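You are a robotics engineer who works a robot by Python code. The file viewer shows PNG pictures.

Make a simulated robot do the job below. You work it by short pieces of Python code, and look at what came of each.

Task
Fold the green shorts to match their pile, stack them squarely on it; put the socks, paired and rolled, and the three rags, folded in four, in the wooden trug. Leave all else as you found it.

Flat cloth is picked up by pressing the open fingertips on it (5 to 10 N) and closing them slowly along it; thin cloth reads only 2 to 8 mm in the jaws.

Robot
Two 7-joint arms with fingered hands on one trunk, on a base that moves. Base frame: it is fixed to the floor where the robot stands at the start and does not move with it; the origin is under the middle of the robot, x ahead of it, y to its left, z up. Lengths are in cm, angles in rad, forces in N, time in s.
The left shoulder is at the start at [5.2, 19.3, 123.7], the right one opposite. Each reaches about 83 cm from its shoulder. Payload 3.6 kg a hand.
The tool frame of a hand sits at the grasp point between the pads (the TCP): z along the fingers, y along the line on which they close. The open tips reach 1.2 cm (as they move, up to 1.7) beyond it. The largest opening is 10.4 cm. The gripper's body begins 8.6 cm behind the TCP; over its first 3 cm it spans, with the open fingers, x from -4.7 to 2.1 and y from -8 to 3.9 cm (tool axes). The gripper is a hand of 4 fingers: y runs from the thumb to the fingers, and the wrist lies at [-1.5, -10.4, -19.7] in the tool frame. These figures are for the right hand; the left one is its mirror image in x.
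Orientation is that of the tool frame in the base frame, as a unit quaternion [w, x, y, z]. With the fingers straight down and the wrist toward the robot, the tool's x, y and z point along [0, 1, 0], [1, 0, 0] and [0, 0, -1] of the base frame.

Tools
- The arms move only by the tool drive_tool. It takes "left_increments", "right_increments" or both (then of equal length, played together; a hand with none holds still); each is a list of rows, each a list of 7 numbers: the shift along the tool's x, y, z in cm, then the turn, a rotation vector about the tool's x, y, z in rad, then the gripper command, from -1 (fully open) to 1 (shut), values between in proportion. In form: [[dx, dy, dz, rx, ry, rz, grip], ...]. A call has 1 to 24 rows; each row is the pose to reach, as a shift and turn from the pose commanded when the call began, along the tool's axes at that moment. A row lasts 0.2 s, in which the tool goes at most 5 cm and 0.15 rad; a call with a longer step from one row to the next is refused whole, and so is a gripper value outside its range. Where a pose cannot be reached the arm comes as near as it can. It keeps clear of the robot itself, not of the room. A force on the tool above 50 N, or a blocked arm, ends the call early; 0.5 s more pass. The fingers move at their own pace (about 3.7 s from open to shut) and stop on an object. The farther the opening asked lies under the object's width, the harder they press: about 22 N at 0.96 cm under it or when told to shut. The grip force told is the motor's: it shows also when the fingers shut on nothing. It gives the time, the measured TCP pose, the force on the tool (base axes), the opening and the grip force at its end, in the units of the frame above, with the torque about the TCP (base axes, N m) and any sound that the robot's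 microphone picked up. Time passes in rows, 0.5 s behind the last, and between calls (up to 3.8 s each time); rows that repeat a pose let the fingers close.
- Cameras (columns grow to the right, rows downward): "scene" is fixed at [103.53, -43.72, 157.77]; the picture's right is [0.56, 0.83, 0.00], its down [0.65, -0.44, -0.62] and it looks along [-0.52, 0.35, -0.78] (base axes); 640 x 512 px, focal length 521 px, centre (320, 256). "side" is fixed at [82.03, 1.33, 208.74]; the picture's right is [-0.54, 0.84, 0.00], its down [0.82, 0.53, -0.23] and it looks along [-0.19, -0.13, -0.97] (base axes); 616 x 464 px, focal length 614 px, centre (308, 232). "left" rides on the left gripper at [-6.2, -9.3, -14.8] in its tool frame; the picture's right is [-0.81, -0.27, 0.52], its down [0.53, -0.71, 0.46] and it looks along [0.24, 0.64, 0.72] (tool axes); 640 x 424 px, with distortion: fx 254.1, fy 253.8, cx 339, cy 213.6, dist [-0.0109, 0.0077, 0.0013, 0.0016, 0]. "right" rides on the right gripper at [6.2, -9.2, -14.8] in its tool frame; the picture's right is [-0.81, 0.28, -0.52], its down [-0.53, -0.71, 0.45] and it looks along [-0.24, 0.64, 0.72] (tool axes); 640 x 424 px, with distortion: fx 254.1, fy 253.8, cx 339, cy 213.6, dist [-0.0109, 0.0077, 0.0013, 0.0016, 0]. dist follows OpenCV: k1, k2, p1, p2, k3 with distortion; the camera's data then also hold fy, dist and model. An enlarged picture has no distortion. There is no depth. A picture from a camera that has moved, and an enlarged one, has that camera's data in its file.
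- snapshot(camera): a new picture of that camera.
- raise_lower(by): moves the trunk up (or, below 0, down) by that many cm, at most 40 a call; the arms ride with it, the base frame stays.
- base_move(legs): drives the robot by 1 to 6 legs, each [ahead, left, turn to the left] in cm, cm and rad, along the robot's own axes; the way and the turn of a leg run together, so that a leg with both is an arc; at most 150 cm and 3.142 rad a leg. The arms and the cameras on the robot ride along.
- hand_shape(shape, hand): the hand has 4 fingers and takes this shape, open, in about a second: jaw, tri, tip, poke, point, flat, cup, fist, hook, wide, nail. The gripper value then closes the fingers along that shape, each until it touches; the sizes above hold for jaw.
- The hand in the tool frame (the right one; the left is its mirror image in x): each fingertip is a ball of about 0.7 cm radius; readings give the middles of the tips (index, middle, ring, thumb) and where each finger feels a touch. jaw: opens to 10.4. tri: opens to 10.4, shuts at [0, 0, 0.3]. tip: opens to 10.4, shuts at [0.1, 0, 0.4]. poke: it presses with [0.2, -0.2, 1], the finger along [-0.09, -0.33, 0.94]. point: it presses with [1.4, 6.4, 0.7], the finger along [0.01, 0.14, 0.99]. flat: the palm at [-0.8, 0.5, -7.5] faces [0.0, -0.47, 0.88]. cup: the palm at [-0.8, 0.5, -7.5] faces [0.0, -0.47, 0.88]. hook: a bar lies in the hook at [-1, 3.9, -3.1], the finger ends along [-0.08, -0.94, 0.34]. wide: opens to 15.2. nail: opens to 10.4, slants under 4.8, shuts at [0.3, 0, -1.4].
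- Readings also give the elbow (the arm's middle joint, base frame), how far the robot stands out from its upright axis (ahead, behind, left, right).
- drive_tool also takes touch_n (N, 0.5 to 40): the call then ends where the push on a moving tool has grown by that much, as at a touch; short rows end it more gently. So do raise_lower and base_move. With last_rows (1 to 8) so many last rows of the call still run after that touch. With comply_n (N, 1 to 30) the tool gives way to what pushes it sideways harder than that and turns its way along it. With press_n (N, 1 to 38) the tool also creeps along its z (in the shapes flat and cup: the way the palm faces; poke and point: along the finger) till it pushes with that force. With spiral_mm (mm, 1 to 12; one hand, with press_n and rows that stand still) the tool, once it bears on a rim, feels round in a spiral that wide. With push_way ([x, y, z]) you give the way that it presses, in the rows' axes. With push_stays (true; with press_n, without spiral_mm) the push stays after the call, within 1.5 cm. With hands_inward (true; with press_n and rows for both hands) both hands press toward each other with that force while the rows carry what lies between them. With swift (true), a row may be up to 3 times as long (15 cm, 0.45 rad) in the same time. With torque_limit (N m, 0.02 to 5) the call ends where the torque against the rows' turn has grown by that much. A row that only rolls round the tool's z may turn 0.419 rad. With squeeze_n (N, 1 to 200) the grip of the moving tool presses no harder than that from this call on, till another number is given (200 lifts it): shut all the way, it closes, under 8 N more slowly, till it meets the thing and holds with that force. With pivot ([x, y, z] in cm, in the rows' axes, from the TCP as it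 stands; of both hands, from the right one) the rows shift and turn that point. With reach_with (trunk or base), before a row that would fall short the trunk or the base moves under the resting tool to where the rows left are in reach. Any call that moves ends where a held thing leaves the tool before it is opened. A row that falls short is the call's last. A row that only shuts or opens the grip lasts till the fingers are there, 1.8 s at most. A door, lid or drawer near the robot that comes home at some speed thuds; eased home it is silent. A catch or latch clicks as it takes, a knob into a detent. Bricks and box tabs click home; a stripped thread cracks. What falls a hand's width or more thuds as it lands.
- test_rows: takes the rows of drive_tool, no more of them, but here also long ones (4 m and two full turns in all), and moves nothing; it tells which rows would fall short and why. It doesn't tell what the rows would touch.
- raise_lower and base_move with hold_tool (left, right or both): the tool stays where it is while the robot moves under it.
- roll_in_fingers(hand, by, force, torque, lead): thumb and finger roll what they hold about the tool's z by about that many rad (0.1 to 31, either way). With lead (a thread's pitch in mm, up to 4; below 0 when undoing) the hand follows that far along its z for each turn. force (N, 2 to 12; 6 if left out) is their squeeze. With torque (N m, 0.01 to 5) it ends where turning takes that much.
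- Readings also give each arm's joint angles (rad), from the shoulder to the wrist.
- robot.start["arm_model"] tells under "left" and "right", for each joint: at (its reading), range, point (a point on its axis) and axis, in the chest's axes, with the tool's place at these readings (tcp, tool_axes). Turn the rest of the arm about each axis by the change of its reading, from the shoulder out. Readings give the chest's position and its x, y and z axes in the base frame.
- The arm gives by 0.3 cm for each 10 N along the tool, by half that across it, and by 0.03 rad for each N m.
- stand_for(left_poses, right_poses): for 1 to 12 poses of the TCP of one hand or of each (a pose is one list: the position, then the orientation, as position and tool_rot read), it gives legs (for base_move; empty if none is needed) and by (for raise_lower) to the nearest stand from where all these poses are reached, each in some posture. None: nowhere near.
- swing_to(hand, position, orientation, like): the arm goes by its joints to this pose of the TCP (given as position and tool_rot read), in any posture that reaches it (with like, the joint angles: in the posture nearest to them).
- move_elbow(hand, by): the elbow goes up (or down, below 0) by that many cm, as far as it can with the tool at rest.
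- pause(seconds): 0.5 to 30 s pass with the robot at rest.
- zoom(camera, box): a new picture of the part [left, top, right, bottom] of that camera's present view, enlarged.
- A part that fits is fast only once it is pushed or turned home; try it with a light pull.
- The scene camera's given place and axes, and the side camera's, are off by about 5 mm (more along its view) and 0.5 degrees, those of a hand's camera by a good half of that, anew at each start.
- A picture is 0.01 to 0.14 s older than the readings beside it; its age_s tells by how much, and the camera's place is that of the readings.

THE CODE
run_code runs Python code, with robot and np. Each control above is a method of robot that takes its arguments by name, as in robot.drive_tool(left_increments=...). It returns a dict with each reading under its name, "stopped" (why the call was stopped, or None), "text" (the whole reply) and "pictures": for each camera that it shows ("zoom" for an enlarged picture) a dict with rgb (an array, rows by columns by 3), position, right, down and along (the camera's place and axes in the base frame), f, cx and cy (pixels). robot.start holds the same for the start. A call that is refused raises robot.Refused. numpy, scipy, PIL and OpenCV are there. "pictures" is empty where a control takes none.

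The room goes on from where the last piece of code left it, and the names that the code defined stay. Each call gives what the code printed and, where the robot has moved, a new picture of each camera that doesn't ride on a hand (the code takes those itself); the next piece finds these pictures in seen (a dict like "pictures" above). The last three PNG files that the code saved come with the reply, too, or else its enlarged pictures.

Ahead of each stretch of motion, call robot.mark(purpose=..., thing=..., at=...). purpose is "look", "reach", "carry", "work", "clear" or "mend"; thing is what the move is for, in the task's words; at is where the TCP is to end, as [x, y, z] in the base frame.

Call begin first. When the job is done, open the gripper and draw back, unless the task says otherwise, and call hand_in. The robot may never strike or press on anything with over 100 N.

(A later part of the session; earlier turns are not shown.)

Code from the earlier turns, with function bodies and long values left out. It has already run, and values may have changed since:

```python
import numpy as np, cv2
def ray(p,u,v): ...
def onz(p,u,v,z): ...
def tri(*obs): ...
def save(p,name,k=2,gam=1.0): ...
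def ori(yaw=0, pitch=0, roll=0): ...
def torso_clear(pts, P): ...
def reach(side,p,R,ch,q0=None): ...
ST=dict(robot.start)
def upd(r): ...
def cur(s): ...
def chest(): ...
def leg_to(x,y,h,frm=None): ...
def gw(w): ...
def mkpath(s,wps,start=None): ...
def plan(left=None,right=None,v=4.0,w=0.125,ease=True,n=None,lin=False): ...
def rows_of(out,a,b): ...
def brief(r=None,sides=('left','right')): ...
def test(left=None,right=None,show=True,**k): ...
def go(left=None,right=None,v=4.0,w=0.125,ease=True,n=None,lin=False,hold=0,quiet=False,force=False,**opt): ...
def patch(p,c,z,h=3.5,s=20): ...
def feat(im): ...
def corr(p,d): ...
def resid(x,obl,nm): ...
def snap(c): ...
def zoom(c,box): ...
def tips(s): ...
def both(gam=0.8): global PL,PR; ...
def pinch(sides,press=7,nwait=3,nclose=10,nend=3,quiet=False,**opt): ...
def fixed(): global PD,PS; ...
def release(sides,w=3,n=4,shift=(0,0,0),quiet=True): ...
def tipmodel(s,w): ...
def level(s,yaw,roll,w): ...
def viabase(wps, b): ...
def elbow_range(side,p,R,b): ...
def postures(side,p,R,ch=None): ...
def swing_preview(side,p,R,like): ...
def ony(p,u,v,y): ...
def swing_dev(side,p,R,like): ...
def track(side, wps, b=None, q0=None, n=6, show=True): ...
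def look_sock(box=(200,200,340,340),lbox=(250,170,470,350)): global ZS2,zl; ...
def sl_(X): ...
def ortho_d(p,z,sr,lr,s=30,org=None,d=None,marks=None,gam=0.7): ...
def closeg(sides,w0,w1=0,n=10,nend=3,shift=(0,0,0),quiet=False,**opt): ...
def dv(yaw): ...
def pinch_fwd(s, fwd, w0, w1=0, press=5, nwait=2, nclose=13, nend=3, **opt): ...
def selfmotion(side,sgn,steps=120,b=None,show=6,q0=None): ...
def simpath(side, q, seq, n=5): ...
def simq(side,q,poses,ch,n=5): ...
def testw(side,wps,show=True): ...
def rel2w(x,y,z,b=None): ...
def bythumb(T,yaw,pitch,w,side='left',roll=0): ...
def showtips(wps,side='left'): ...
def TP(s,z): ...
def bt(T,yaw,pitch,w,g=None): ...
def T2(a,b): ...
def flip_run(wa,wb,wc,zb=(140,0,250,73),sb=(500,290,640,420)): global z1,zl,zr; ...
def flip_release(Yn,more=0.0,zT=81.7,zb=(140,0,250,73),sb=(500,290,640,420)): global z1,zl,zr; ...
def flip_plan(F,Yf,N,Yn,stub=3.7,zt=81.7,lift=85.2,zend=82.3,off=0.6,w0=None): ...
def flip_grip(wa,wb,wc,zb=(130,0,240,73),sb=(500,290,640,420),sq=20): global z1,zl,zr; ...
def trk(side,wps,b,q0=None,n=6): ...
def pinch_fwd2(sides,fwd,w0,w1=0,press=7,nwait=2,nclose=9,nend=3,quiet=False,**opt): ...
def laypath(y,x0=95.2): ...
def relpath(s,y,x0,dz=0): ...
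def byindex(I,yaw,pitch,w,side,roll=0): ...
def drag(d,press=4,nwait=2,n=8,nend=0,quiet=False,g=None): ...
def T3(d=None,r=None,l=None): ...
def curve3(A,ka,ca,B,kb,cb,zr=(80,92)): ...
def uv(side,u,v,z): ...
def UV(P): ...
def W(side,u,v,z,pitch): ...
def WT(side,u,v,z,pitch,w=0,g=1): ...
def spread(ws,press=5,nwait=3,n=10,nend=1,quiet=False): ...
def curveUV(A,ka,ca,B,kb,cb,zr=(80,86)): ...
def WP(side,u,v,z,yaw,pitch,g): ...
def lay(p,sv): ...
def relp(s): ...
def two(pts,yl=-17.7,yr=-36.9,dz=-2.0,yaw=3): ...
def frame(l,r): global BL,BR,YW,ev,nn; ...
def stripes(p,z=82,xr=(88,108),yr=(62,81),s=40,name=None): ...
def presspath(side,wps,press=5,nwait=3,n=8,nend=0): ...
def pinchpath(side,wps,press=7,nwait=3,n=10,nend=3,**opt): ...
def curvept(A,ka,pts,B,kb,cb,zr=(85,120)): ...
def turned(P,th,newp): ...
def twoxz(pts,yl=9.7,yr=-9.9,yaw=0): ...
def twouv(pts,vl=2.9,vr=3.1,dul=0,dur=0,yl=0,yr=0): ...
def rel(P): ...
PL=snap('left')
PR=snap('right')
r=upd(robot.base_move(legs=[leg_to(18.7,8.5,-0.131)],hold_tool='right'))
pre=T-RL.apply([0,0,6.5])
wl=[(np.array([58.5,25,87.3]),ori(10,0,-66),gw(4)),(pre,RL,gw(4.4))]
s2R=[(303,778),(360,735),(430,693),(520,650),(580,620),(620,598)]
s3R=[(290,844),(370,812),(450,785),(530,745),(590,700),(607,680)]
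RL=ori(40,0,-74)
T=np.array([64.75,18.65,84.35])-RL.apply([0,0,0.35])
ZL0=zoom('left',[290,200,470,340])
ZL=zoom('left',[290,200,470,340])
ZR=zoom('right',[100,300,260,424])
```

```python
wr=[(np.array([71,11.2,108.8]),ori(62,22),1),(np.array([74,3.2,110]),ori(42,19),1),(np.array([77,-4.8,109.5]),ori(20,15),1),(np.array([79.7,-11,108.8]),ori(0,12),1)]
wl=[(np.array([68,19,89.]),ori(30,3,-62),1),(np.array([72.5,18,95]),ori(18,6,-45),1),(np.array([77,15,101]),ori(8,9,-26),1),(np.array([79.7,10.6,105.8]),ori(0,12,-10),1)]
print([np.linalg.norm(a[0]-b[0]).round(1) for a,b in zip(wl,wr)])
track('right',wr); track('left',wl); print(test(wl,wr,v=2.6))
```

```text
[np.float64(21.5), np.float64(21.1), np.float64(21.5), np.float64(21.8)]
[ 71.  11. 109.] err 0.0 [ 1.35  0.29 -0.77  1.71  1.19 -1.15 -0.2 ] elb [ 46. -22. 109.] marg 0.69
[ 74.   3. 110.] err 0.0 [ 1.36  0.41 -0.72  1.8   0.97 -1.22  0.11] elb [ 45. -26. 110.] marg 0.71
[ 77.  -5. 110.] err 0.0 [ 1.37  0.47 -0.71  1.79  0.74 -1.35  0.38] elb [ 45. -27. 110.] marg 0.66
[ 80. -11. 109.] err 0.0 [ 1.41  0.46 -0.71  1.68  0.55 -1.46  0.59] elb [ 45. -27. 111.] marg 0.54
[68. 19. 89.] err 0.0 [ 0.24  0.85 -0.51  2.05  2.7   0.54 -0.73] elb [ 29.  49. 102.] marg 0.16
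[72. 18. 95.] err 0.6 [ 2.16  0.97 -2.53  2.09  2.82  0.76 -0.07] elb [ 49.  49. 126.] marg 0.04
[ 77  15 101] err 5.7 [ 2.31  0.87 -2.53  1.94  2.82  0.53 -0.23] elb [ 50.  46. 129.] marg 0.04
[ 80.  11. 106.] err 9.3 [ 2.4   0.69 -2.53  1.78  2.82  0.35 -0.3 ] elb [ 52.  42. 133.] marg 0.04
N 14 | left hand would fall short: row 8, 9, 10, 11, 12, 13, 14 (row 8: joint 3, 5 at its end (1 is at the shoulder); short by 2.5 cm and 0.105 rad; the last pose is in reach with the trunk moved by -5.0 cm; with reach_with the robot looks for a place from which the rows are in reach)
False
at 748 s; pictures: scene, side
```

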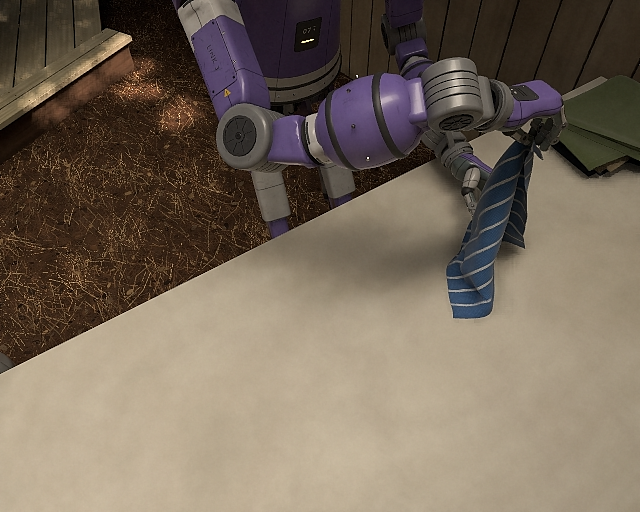

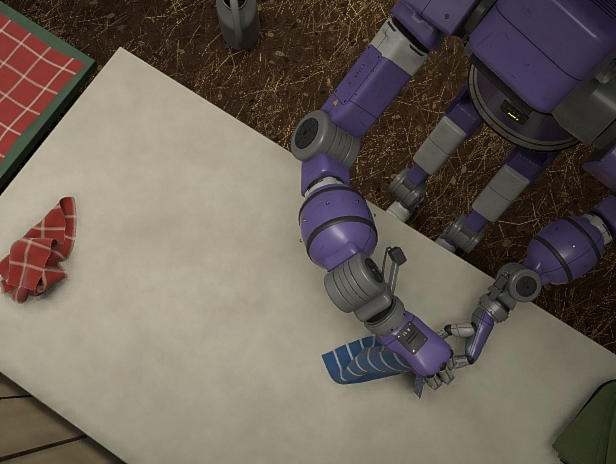

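```python
wr=[(np.array([69.5,15,107.8]),ori(62,23),1),(np.array([71,10,109.3]),ori(42,21),1),(np.array([74,2.7,110]),ori(25,18),1),(np.array([77,-5,109.5]),ori(11,15),1),(np.array([79.7,-11,108.8]),ori(0,12),1)]
for y1,y2,y3,p1 in [(8,-16,-14,0),(5,-22,-20,-4),(12,-12,-10,-6)]:
    wl=[(np.array([65.5,19,86.5]),ori(y1,p1,-72),1),(np.array([68,19,89.7]),ori(y2,p1,-62),1),(np.array([72.5,17.7,95]),ori(y3,3+p1,-43),1),(np.array([77,14.8,101]),ori(y3/2,8,-25),1),(np.array([79.7,10.6,105.8]),ori(0,12,-10),1)]
    print([np.linalg.norm(a[0]-b[0]).round(1) for a,b in zip(wl,wr)])
    track('left',wl); print(test(wl,wr,v=2.6))
```

```text
[np.float64(22.0), np.float64(21.8), np.float64(21.3), np.float64(21.5), np.float64(21.8)]
[66. 19. 86.] err 0.0 [ 0.2   0.81 -0.36  1.75  2.39 -0.23 -0.39] elb [ 28.  49. 101.] marg 0.47
[68. 19. 90.] err 0.0 [ 0.69  0.98 -0.68  1.56  2.26 -0.62 -0.22] elb [ 38.  50. 107.] marg 0.6
[72. 18. 95.] err 0.0 [ 1.12  1.09 -1.03  1.76  1.61 -0.5   0.46] elb [ 42.  51. 113.] marg 0.76
[ 77.  15. 101.] err 0.0 [ 1.36  0.95 -1.05  1.89  0.87 -0.89  1.09] elb [ 47.  48. 114.] marg 0.62
[ 80.  11. 106.] err 0.0 [ 1.56  0.68 -1.13  1.85  0.6  -1.36  1.23] elb [ 53.  41. 115.] marg 0.65
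N 20 | every row is in reach
True
[np.float64(22.0), np.float64(21.8), np.float64(21.3), np.float64(21.5), np.float64(21.8)]
[66. 19. 86.] err 0.0 [ 0.29  0.9  -0.48  1.73  2.48 -0.24 -0.35] elb [ 30.  50. 103.] marg 0.38
[68. 19. 90.] err 0.0 [ 0.84  0.97 -0.81  1.46  2.28 -0.77 -0.2 ] elb [ 40.  50. 107.] marg 0.58
[72. 18. 95.] err 0.0 [ 1.19  1.04 -1.03  1.65  1.79 -0.66  0.27] elb [ 44.  50. 113.] marg 0.87
[ 77.  15. 101.] err 0.0 [ 1.41  0.97 -1.12  1.86  0.95 -0.83  1.02] elb [ 47.  48. 115.] marg 0.65
[ 80.  11. 106.] err 0.0 [ 1.6   0.69 -1.18  1.85  0.62 -1.34  1.26] elb [ 53.  41. 116.] marg 0.66
N 21 | every row is in reach
True
[np.float64(22.0), np.float64(21.8), np.float64(21.3), np.float64(21.5), np.float64(21.8)]
[66. 19. 86.] err 0.0 [ 0.25  0.92 -0.49  1.81  2.55 -0.06 -0.37] elb [ 30.  50. 104.] marg 0.31
[68. 19. 90.] err 0.0 [ 0.89  1.09 -1.    1.62  2.4  -0.46 -0.15] elb [ 39.  52. 110.] marg 0.46
[72. 18. 95.] err 0.0 [ 1.48  1.13 -1.46  1.77  1.59 -0.42  0.7 ] elb [ 44.  52. 117.] marg 0.74
[ 77.  15. 101.] err 0.0 [ 1.63  1.   -1.42  1.91  0.84 -0.78  1.31] elb [ 48.  49. 118.] marg 0.61
[ 80.  11. 106.] err 0.0 [ 1.8   0.73 -1.44  1.85  0.7  -1.24  1.4 ] elb [ 54.  42. 121.] marg 0.66
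N 19 | every row is in reach
True
at 748 s; pictures: scene, side
```

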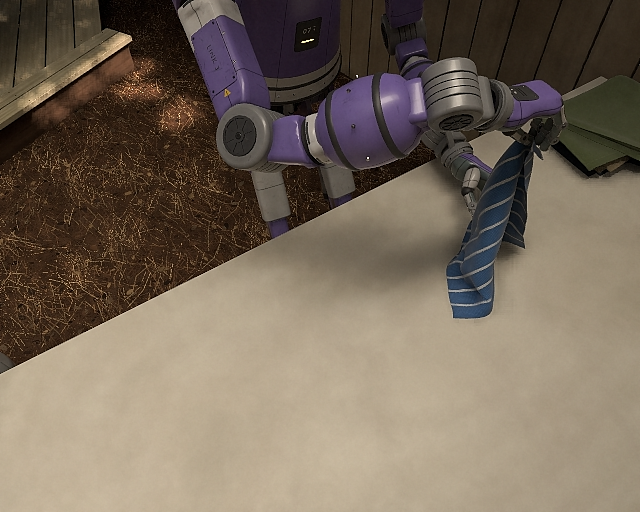

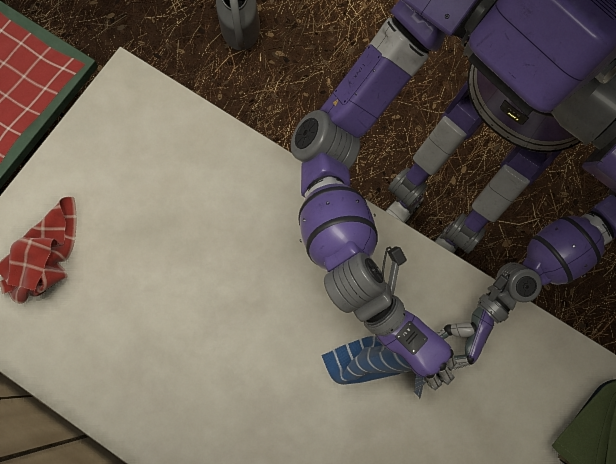

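```python
y1,y2,y3,p1=(8,-16,-14,0)
wl=[(np.array([65.5,19,86.5]),ori(y1,p1,-72),1),(np.array([68,19,89.7]),ori(y2,p1,-62),1),(np.array([72.5,17.7,95]),ori(y3,3+p1,-43),1),(np.array([77,14.8,101]),ori(y3/2,8,-25),1),(np.array([79.7,10.6,105.8]),ori(0,12,-10),1)]
robot.mark(purpose='carry',thing='blue rag',at=[79.7,10.6,105.8])
go(wl,wr,v=2.6)
both(0.7); fixed()
ZS=zoom('scene',[330,200,600,416]); save(ZS,'c.png',2,0.7)
```

```text
>> left joints allow a turn about the tool's z of: [2.618, -2.443]
>> right joints allow a turn about the tool's z of: [1.047, -1.92]
>> stops so far: 1
left [ 79.69  10.53 105.9 ] z [ 0.21 -0.18 -0.96] y [ 0.98 -0.    0.21] F [0.1, 0.7, -0.5] w 0.86 ff 12.1 elb [53.0, 40.6, 115.1]
right [ 79.66 -11.07 108.77] z [ 0.21 -0.   -0.98] y [ 0.98 -0.    0.21] F [0.1, 0.1, -0.2] w 0.56 ff 13.9 elb [45.2, -26.4, 110.4]
t 752.3 base [18.75, 8.52, -0.134] chest [21.83, 7.89, 124.53] pitch 0.369 [-46.6, 7.0]
at 754 s; pictures: scene, side, a.png, b.png, c.png
```

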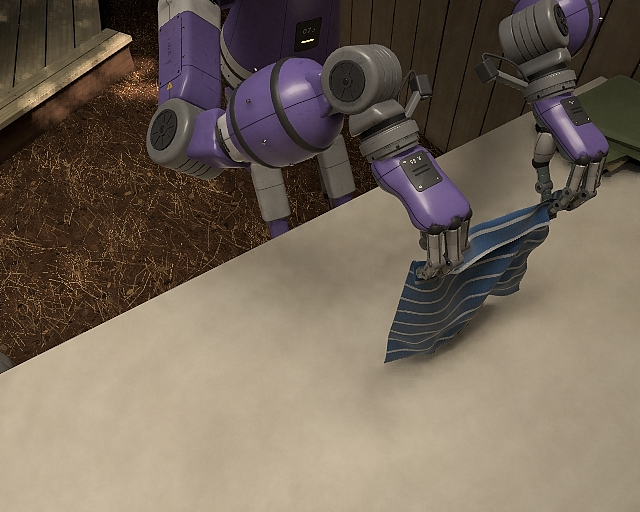

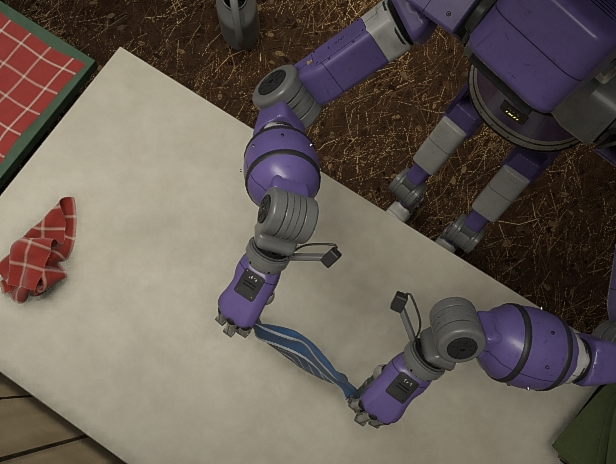

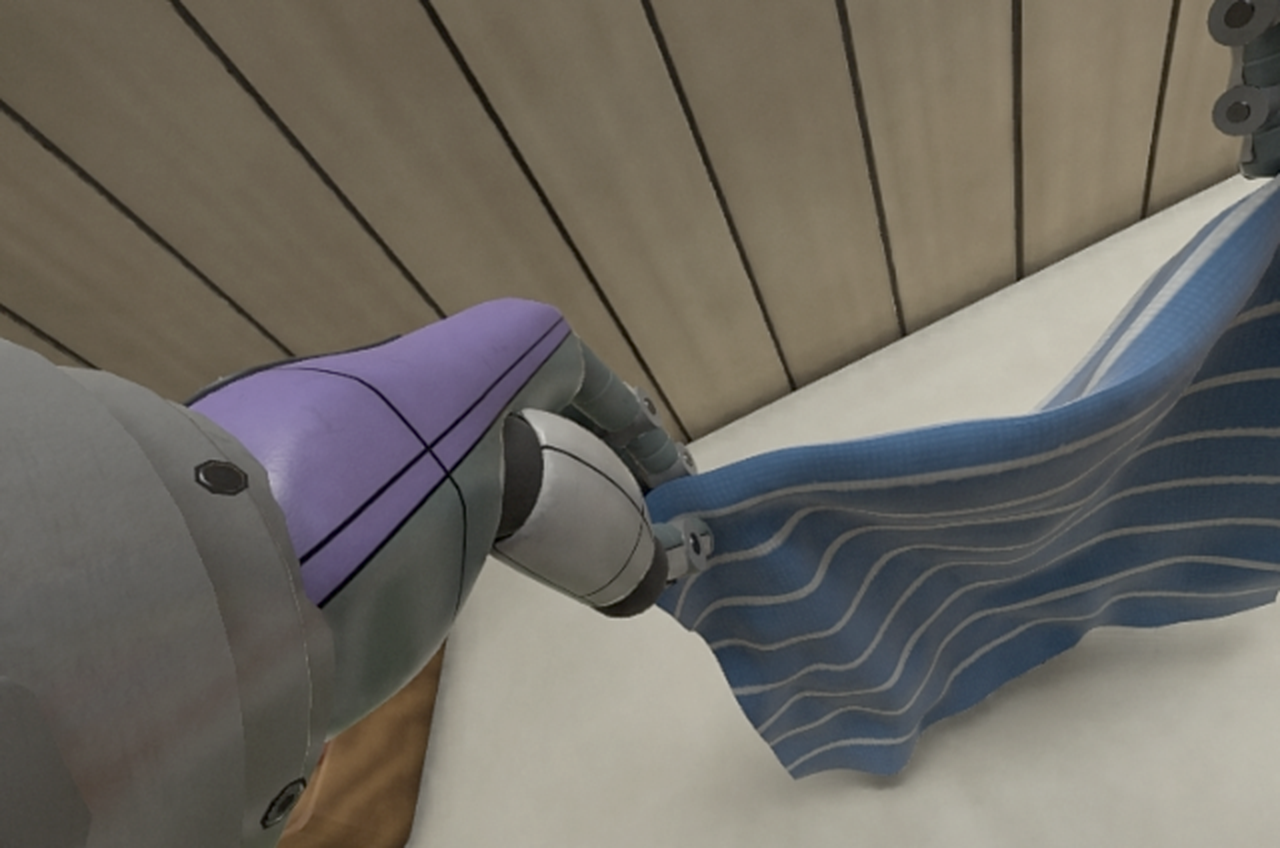

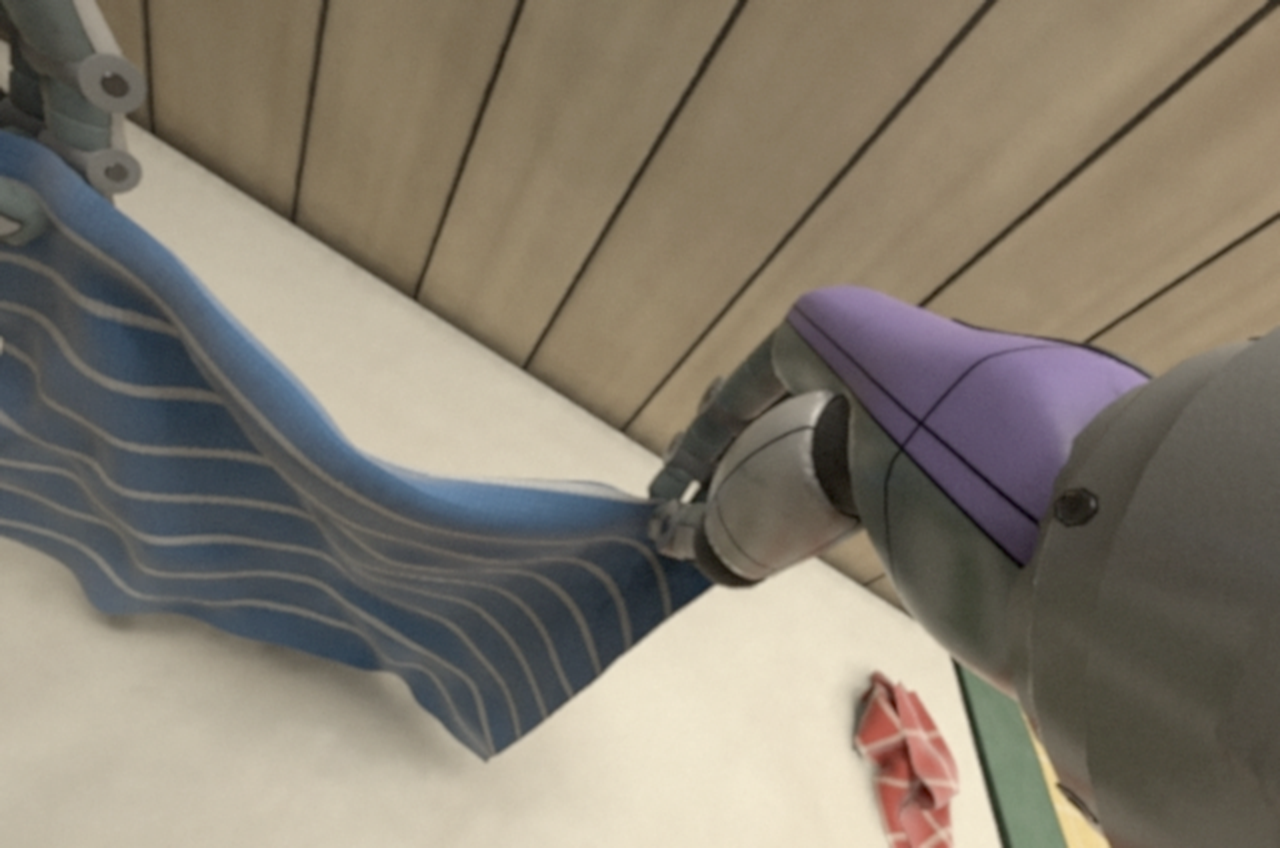

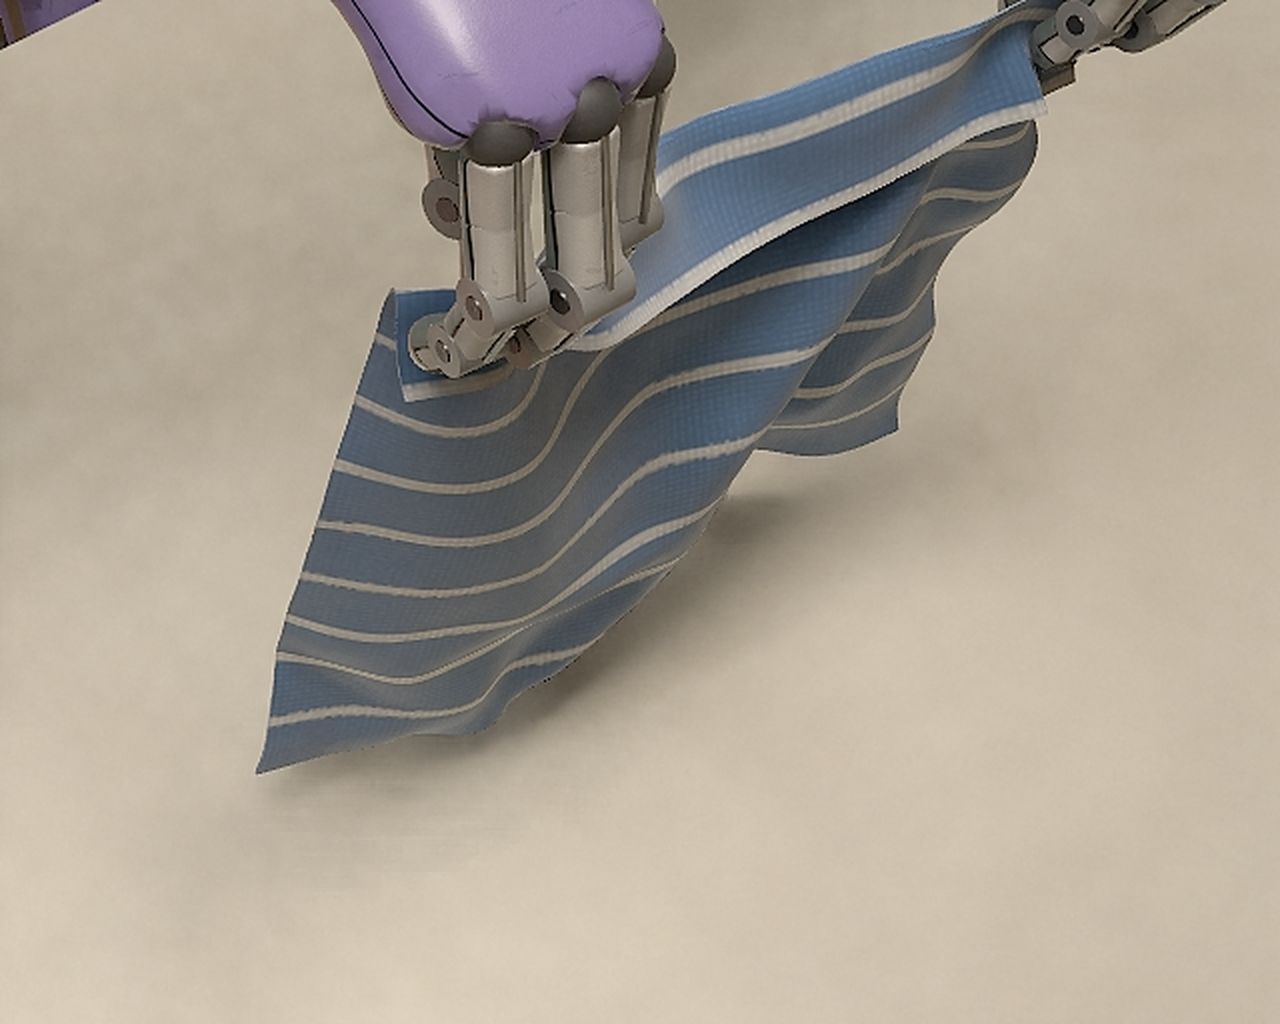

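```python
print('b3',tri((ZS,898/2,431/2),(PL,793/2,779/2)))
print('b4',tri((ZS,257/2,773/2),(PR,487/2,760/2)))
print('b2',[onz(ZS,1046/2,113/2,z).round(1) for z in (103,104,105)])
print('b1',[onz(ZS,406/2,401/2,z).round(1) for z in (106,107,108)])
s2R=[(50,215),(110,265),(165,315),(220,390),(290,455),(350,497),(430,525),(510,540),(590,542),(640,545)]
S2=curvept(PL,2,[(715,518),(760,500),(810,484),(880,477),(960,471),(1040,460),(1100,435),(1160,400)],PR,2,s2R,(95,112))
print('edge lower'); low=[(0,535),(60,560),(100,612),(180,615),(250,640),(320,660),(395,673),(440,720),(487,760)]
E_=curvept(PL,2,[(830,771),(895,776),(920,735),(980,703),(1040,665),(1090,630),(1160,627),(1230,613)],PR,2,low,(79,90))
```

```text
b3 (array([79.41, 14.7 , 80.72]), [0.55, 0.55])
b4 (array([ 77.9 , -14.42,  82.72]), [0.11, 0.11])
b2 [array([ 81.2,  10.4, 103. ]), array([ 81.6,   9.4, 104. ]), array([ 82. ,   8.4, 105. ])]
b1 [array([ 79.9, -13.8, 106. ]), array([ 80.3, -14.4, 107. ]), array([ 80.8, -15. , 108. ])]
[ 80.25   9.49 105.11] 0.2
[ 79.19   7.66 106.14] 0.2
[ 78.41   5.99 106.69] 0.2
[ 77.7    4.05 106.44] 0.1
[ 77.09   1.92 105.88] 0.3
[ 77.15  -0.61 104.63] 0.0
[ 76.42  -1.78 105.64] 0.3
[ 75.61  -2.46 107.2 ] 0.1
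edge lower
[79.14 12.05 79.02] 4.5
[77.06  8.22 81.18] 8.4
[77.36  5.89 85.16] 0.1
[76.27  2.86 89.92] 3.4
[76.95 -0.63 89.4 ] 0.1
[78.11 -4.24 87.62] 0.1
[ 79.71 -10.69  79.04] 3.0
[ 79.05 -14.28  79.1 ] 0.4
at 754 s; pictures: none, as the robot has not moved
```

```python
pts=[(81.2,108.3,12),(78.2,106.4,12),(73.2,104.4,12),(68.7,101.6,11),(65.3,97.4,9)]
wr=[(np.array([x,-11.7,z]),ori(0,p),1) for x,z,p in pts]
wl=[(np.array([x,11.4,z-1.6]),ori(0,p,-8),1) for x,z,p in pts]
robot.mark(purpose='work',thing='blue rag',at=[65.3,-11.7,97.4])
go(wl,wr,v=2.0)
both(0.7); fixed()
ZS=zoom('scene',[270,190,570,430]); save(ZS,'c.png',2,0.7)
```

```text
>> left joints allow a turn about the tool's z of: [4.538, -1.396]
>> right joints allow a turn about the tool's z of: [0.698, -4.014]
>> stops so far: 1
left [65.3  11.51 95.81] z [ 0.15 -0.14 -0.98] y [ 0.99 -0.    0.15] F [0.2, 0.3, -0.1] w 0.86 ff 13.0 elb [48.2, 44.2, 109.9]
right [ 65.3  -11.61  97.44] z [ 0.15  0.01 -0.99] y [ 0.99 -0.    0.15] F [0.4, 0.1, -0.2] w 0.56 ff 13.8 elb [33.4, -32.1, 103.7]
t 757.6 base [18.75, 8.52, -0.134] chest [21.84, 7.89, 124.53] pitch 0.369 [-46.6, 7.0]
at 758 s; pictures: scene, side, a.png, b.png, c.png
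```

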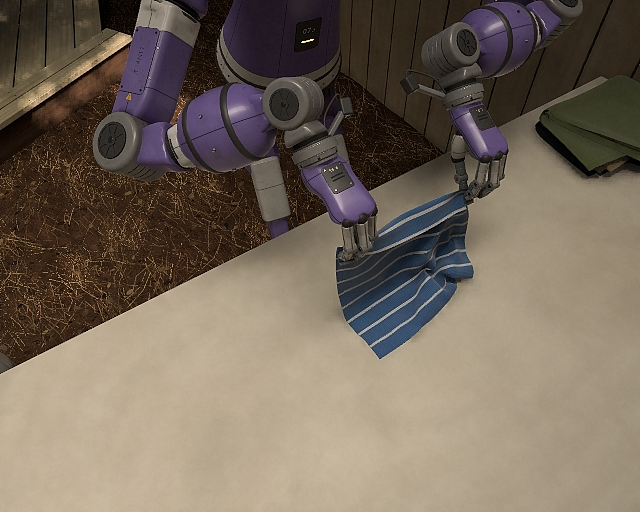

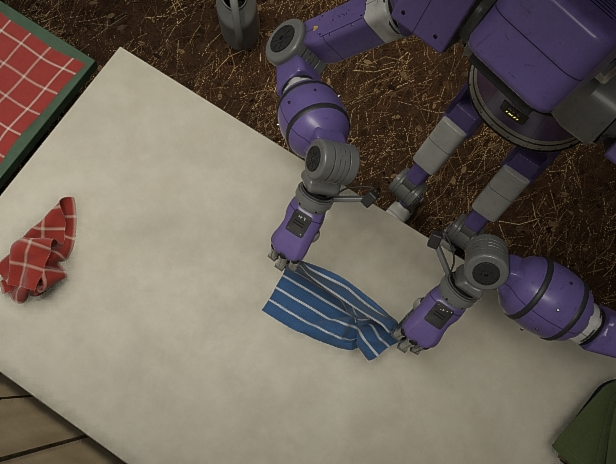

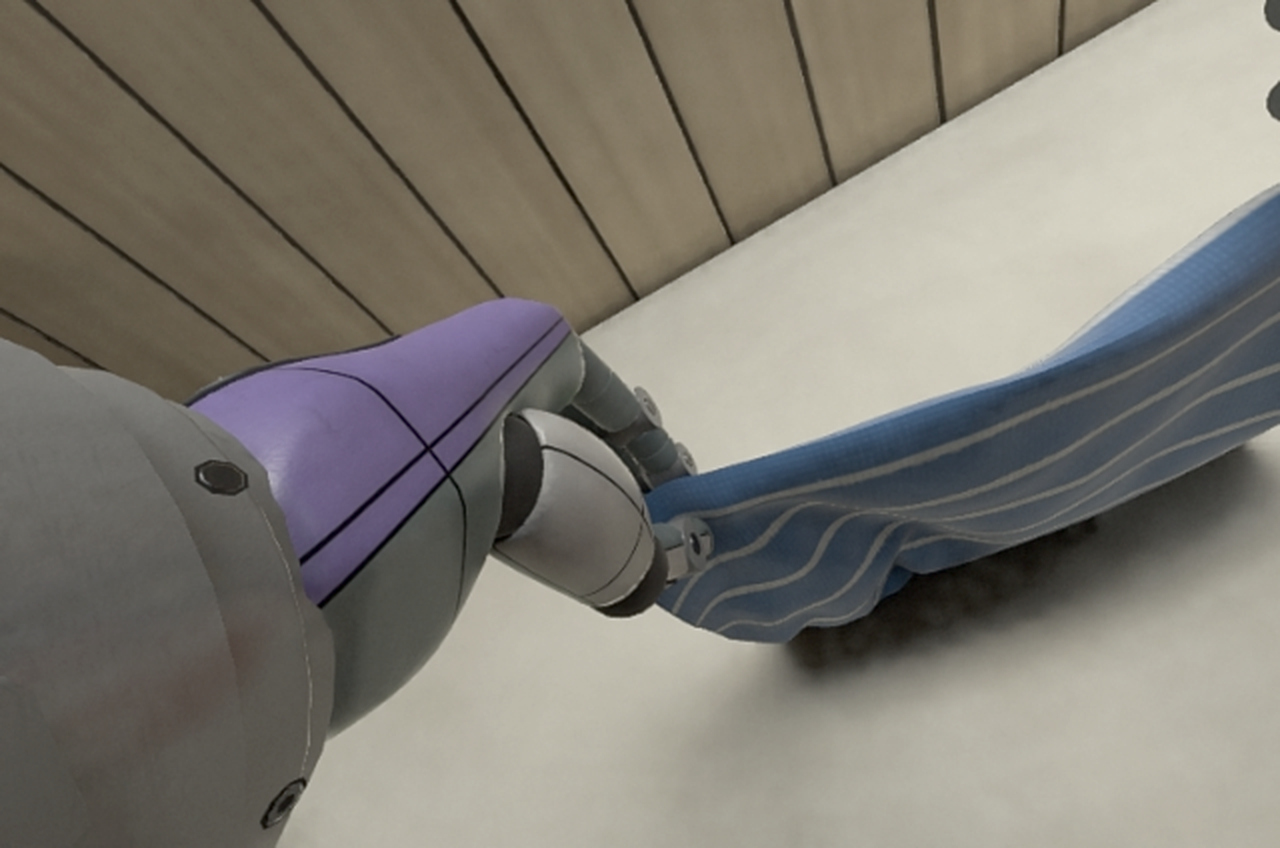

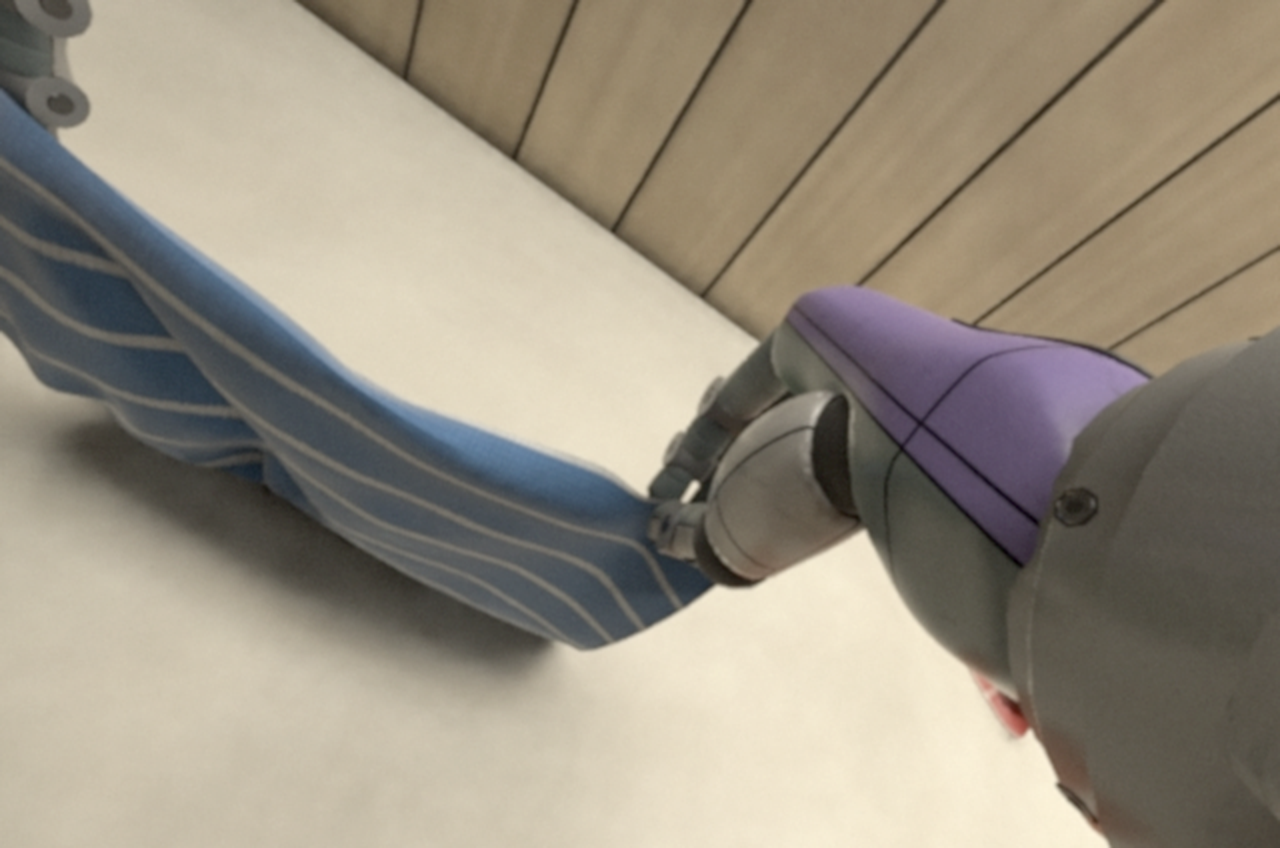

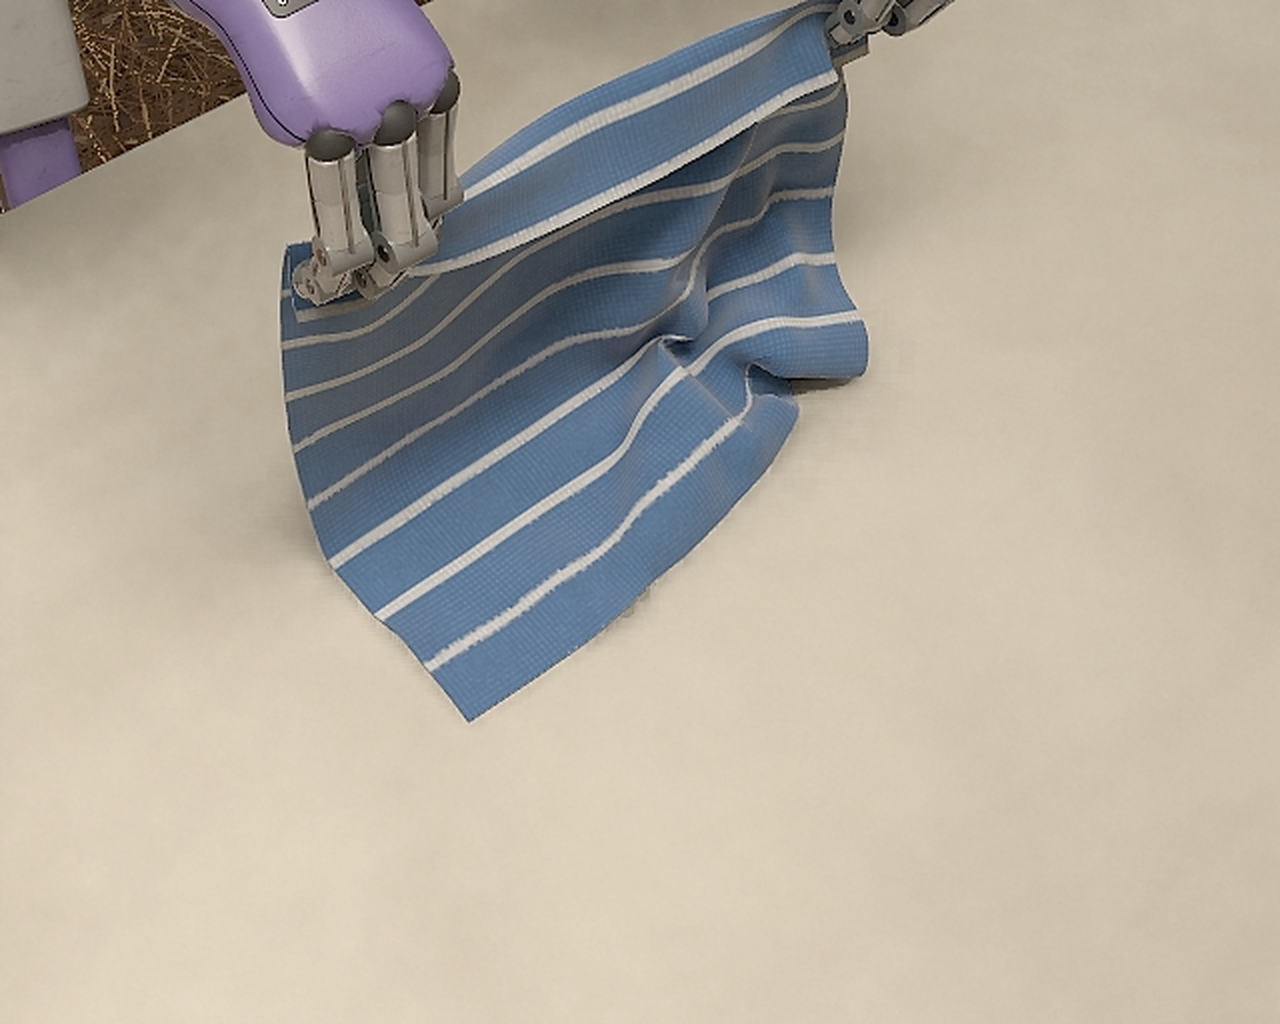

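```python
pts=[(66.5,104.5,11),(71,110,13),(79,111,15),(86,110.3,16)]
wr=[(np.array([x,-11.9,z]),ori(0,p),1) for x,z,p in pts]
wl=[(np.array([x,11.7,z-1.4]),ori(0,p,-8),1) for x,z,p in pts]
robot.mark(purpose='mend',thing='blue rag',at=[86,-11.9,110.3])
go(wl,wr,v=2.6)
```

```text
>> left joints allow a turn about the tool's z of: [1.92, -1.745]
>> right joints allow a turn about the tool's z of: [1.571, -1.222]
>> stops so far: 1
left [ 85.99  11.61 108.97] z [ 0.27 -0.13 -0.95] y [0.96 0.   0.27] F [0.3, 0.0, -0.5] w 0.86 ff 12.9 elb [54.5, 38.3, 116.8]
right [ 86.01 -11.86 110.37] z [ 0.27 -0.   -0.96] y [0.96 0.   0.27] F [0.2, 0.2, 0.0] w 0.56 ff 14.1 elb [47.4, -24.2, 112.9]
t 760.9 base [18.75, 8.52, -0.134] chest [21.83, 7.9, 124.63] pitch 0.367 [-46.6, 7.0]
at 761 s; pictures: scene, side
```

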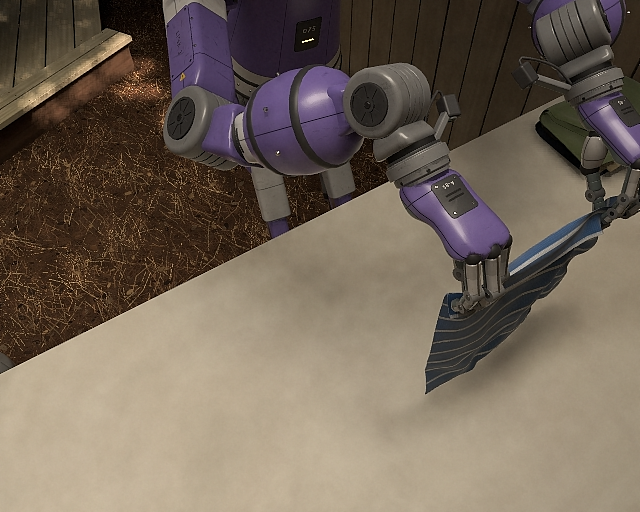

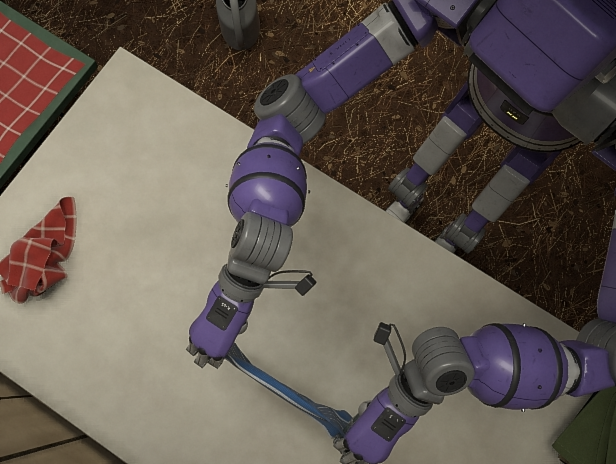

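```python
both(0.7); fixed()
ZS=zoom('scene',[360,210,630,426]); save(ZS,'c.png',2,0.7)
```

```text
at 763 s; pictures: a.png, b.png, c.png
```

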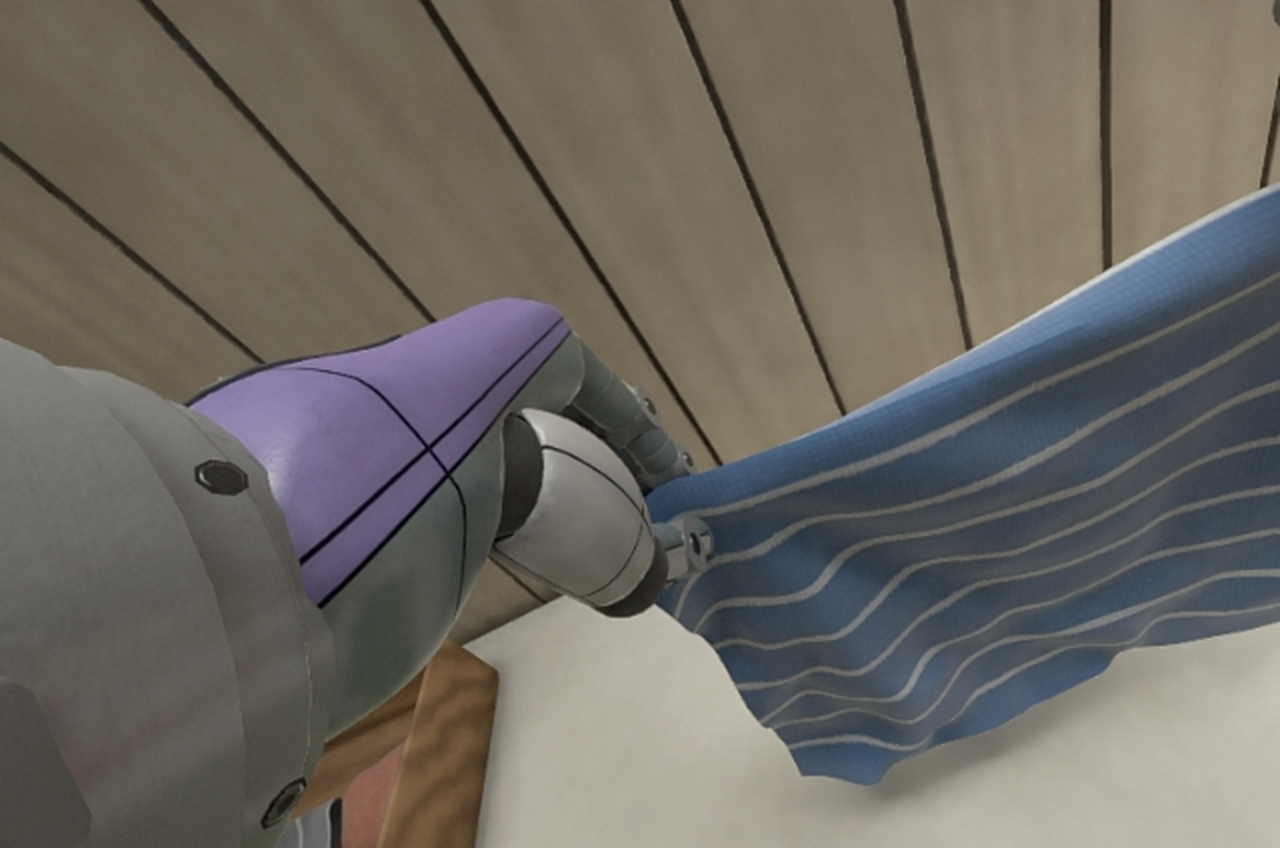

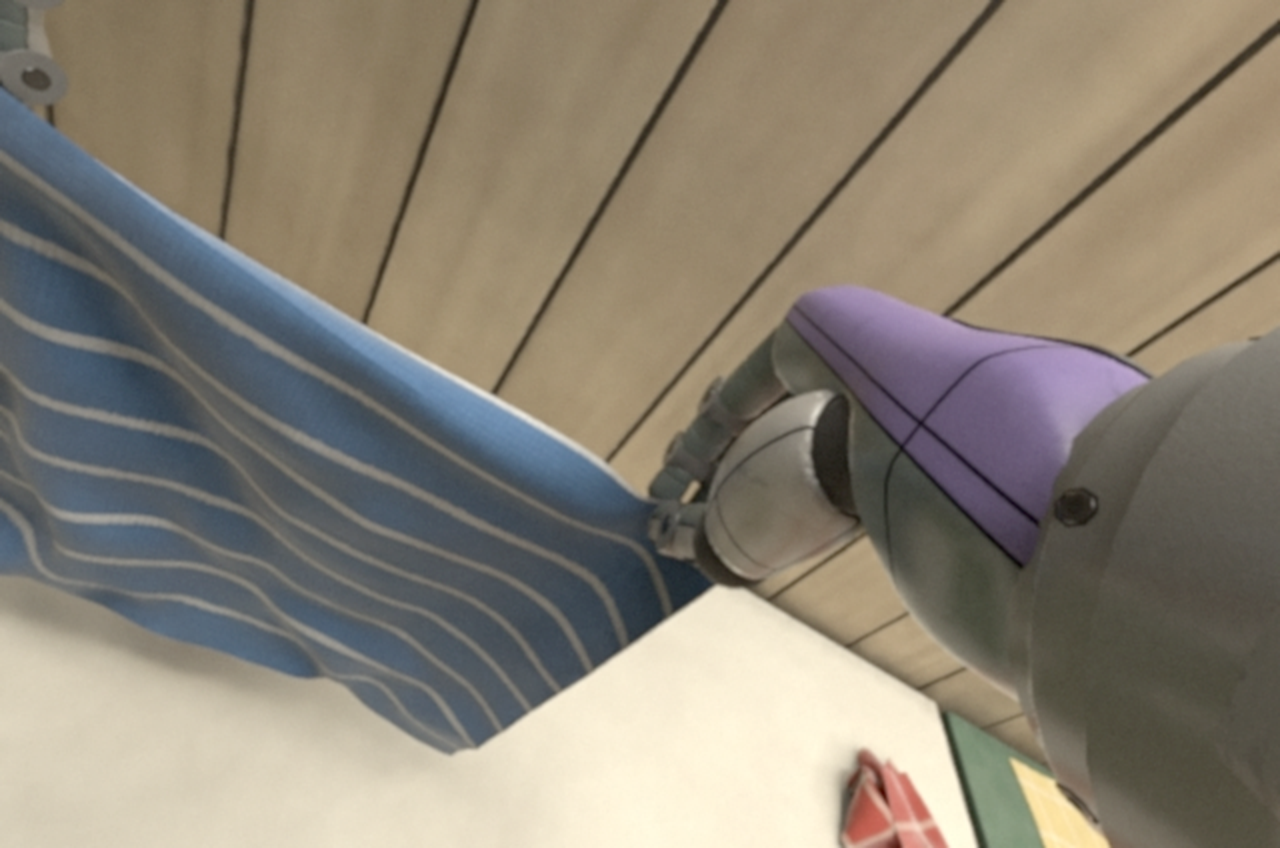

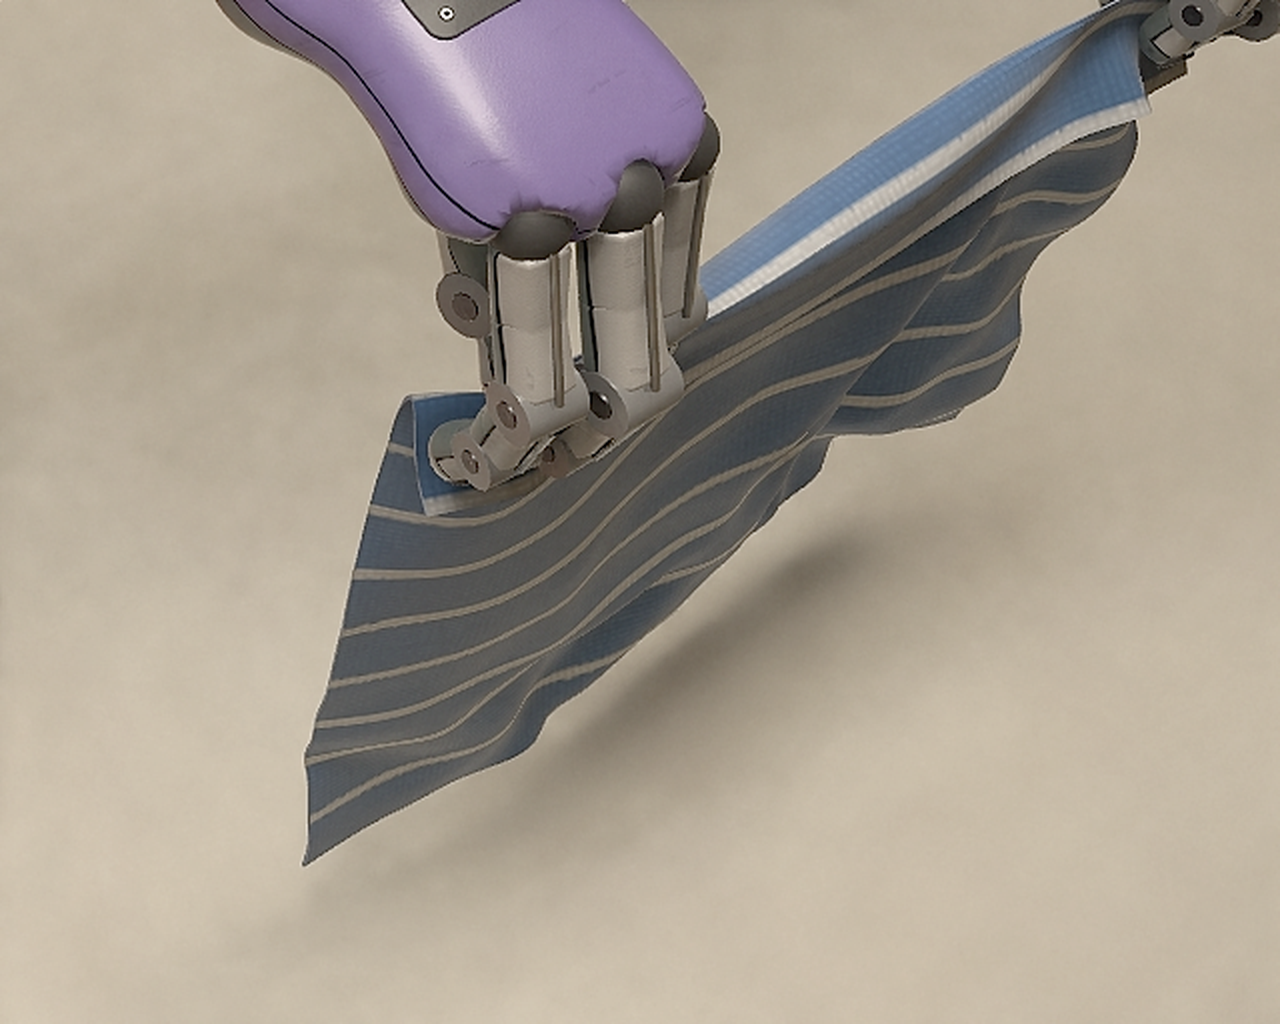

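```python
print('b3',tri((ZS,958/2,415/2),(PL,803/2,775/2)))
print('b4',tri((ZS,304/2,866/2),(PR,452/2,755/2)))
print('kink',tri((PL,1108/2,667/2),(PR,310/2,678/2),(ZS,535/2,745/2)))
print('left wave',tri((PL,875/2,785/2),(PR,5/2,575/2)))
print('s9 left',tri((ZS,997/2,390/2),(PL,790/2,745/2)),tri((ZS,1018/2,340/2),(PL,770/2,725/2)))
print('mid',tri((PL,1000/2,726/2),(PR,160/2,635/2)))
```

```text
b3 (array([86.17, 15.41, 86.41]), [0.24, 0.24])
b4 (array([ 85.53, -13.07,  84.17]), [0.09, 0.09])
kink (array([86.46, -3.54, 83.44]), [0.15, 0.24, 0.11])
left wave (array([85.22, 11.7 , 84.02]), [0.23, 0.23])
s9 left (array([86.86, 15.04, 89.06]), [0.27, 0.27]) (array([86.77, 14.95, 91.95]), [0.03, 0.03])
mid (array([84.68,  3.78, 86.39]), [0.03, 0.03])
at 763 s; pictures: none, as the robot has not moved
```

```python
pts=[(85.3,107.4,15),(81,105.8,14),(76,104.4,13),(71.5,102.6,12),(67.5,100,11),(64,96.6,9)]
wr=[(np.array([x,-11.9,z]),ori(0,p),1) for x,z,p in pts]
wl=[(np.array([x,11.7,z-2.0]),ori(0,p,-8),1) for x,z,p in pts]
robot.mark(purpose='work',thing='blue rag',at=[64,-11.9,96.6])
go(wl,wr,v=2.0)
both(0.7); fixed()
ZS=zoom('scene',[270,180,540,396]); save(ZS,'c.png',2,0.7)
```

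```text
>> left joints allow a turn about the tool's z of: [4.538, -0.524]
>> right joints allow a turn about the tool's z of: [1.396, -4.014]
>> stops so far: 1
left [64.06 11.78 94.46] z [ 0.16 -0.14 -0.98] y [0.99 0.   0.17] F [0.4, 0.5, -0.4] w 0.86 ff 12.8 elb [47.1, 44.6, 108.8]
right [ 64.   -11.84  96.47] z [ 0.17  0.   -0.99] y [0.99 0.   0.17] F [0.5, 0.3, -0.1] w 0.56 ff 13.9 elb [31.7, -32.6, 103.4]
t 766.2 base [18.75, 8.52, -0.134] chest [21.8, 7.9, 124.63] pitch 0.367 [-46.6, 7.0]
at 766 s; pictures: scene, side, a.png, b.png, c.png
```

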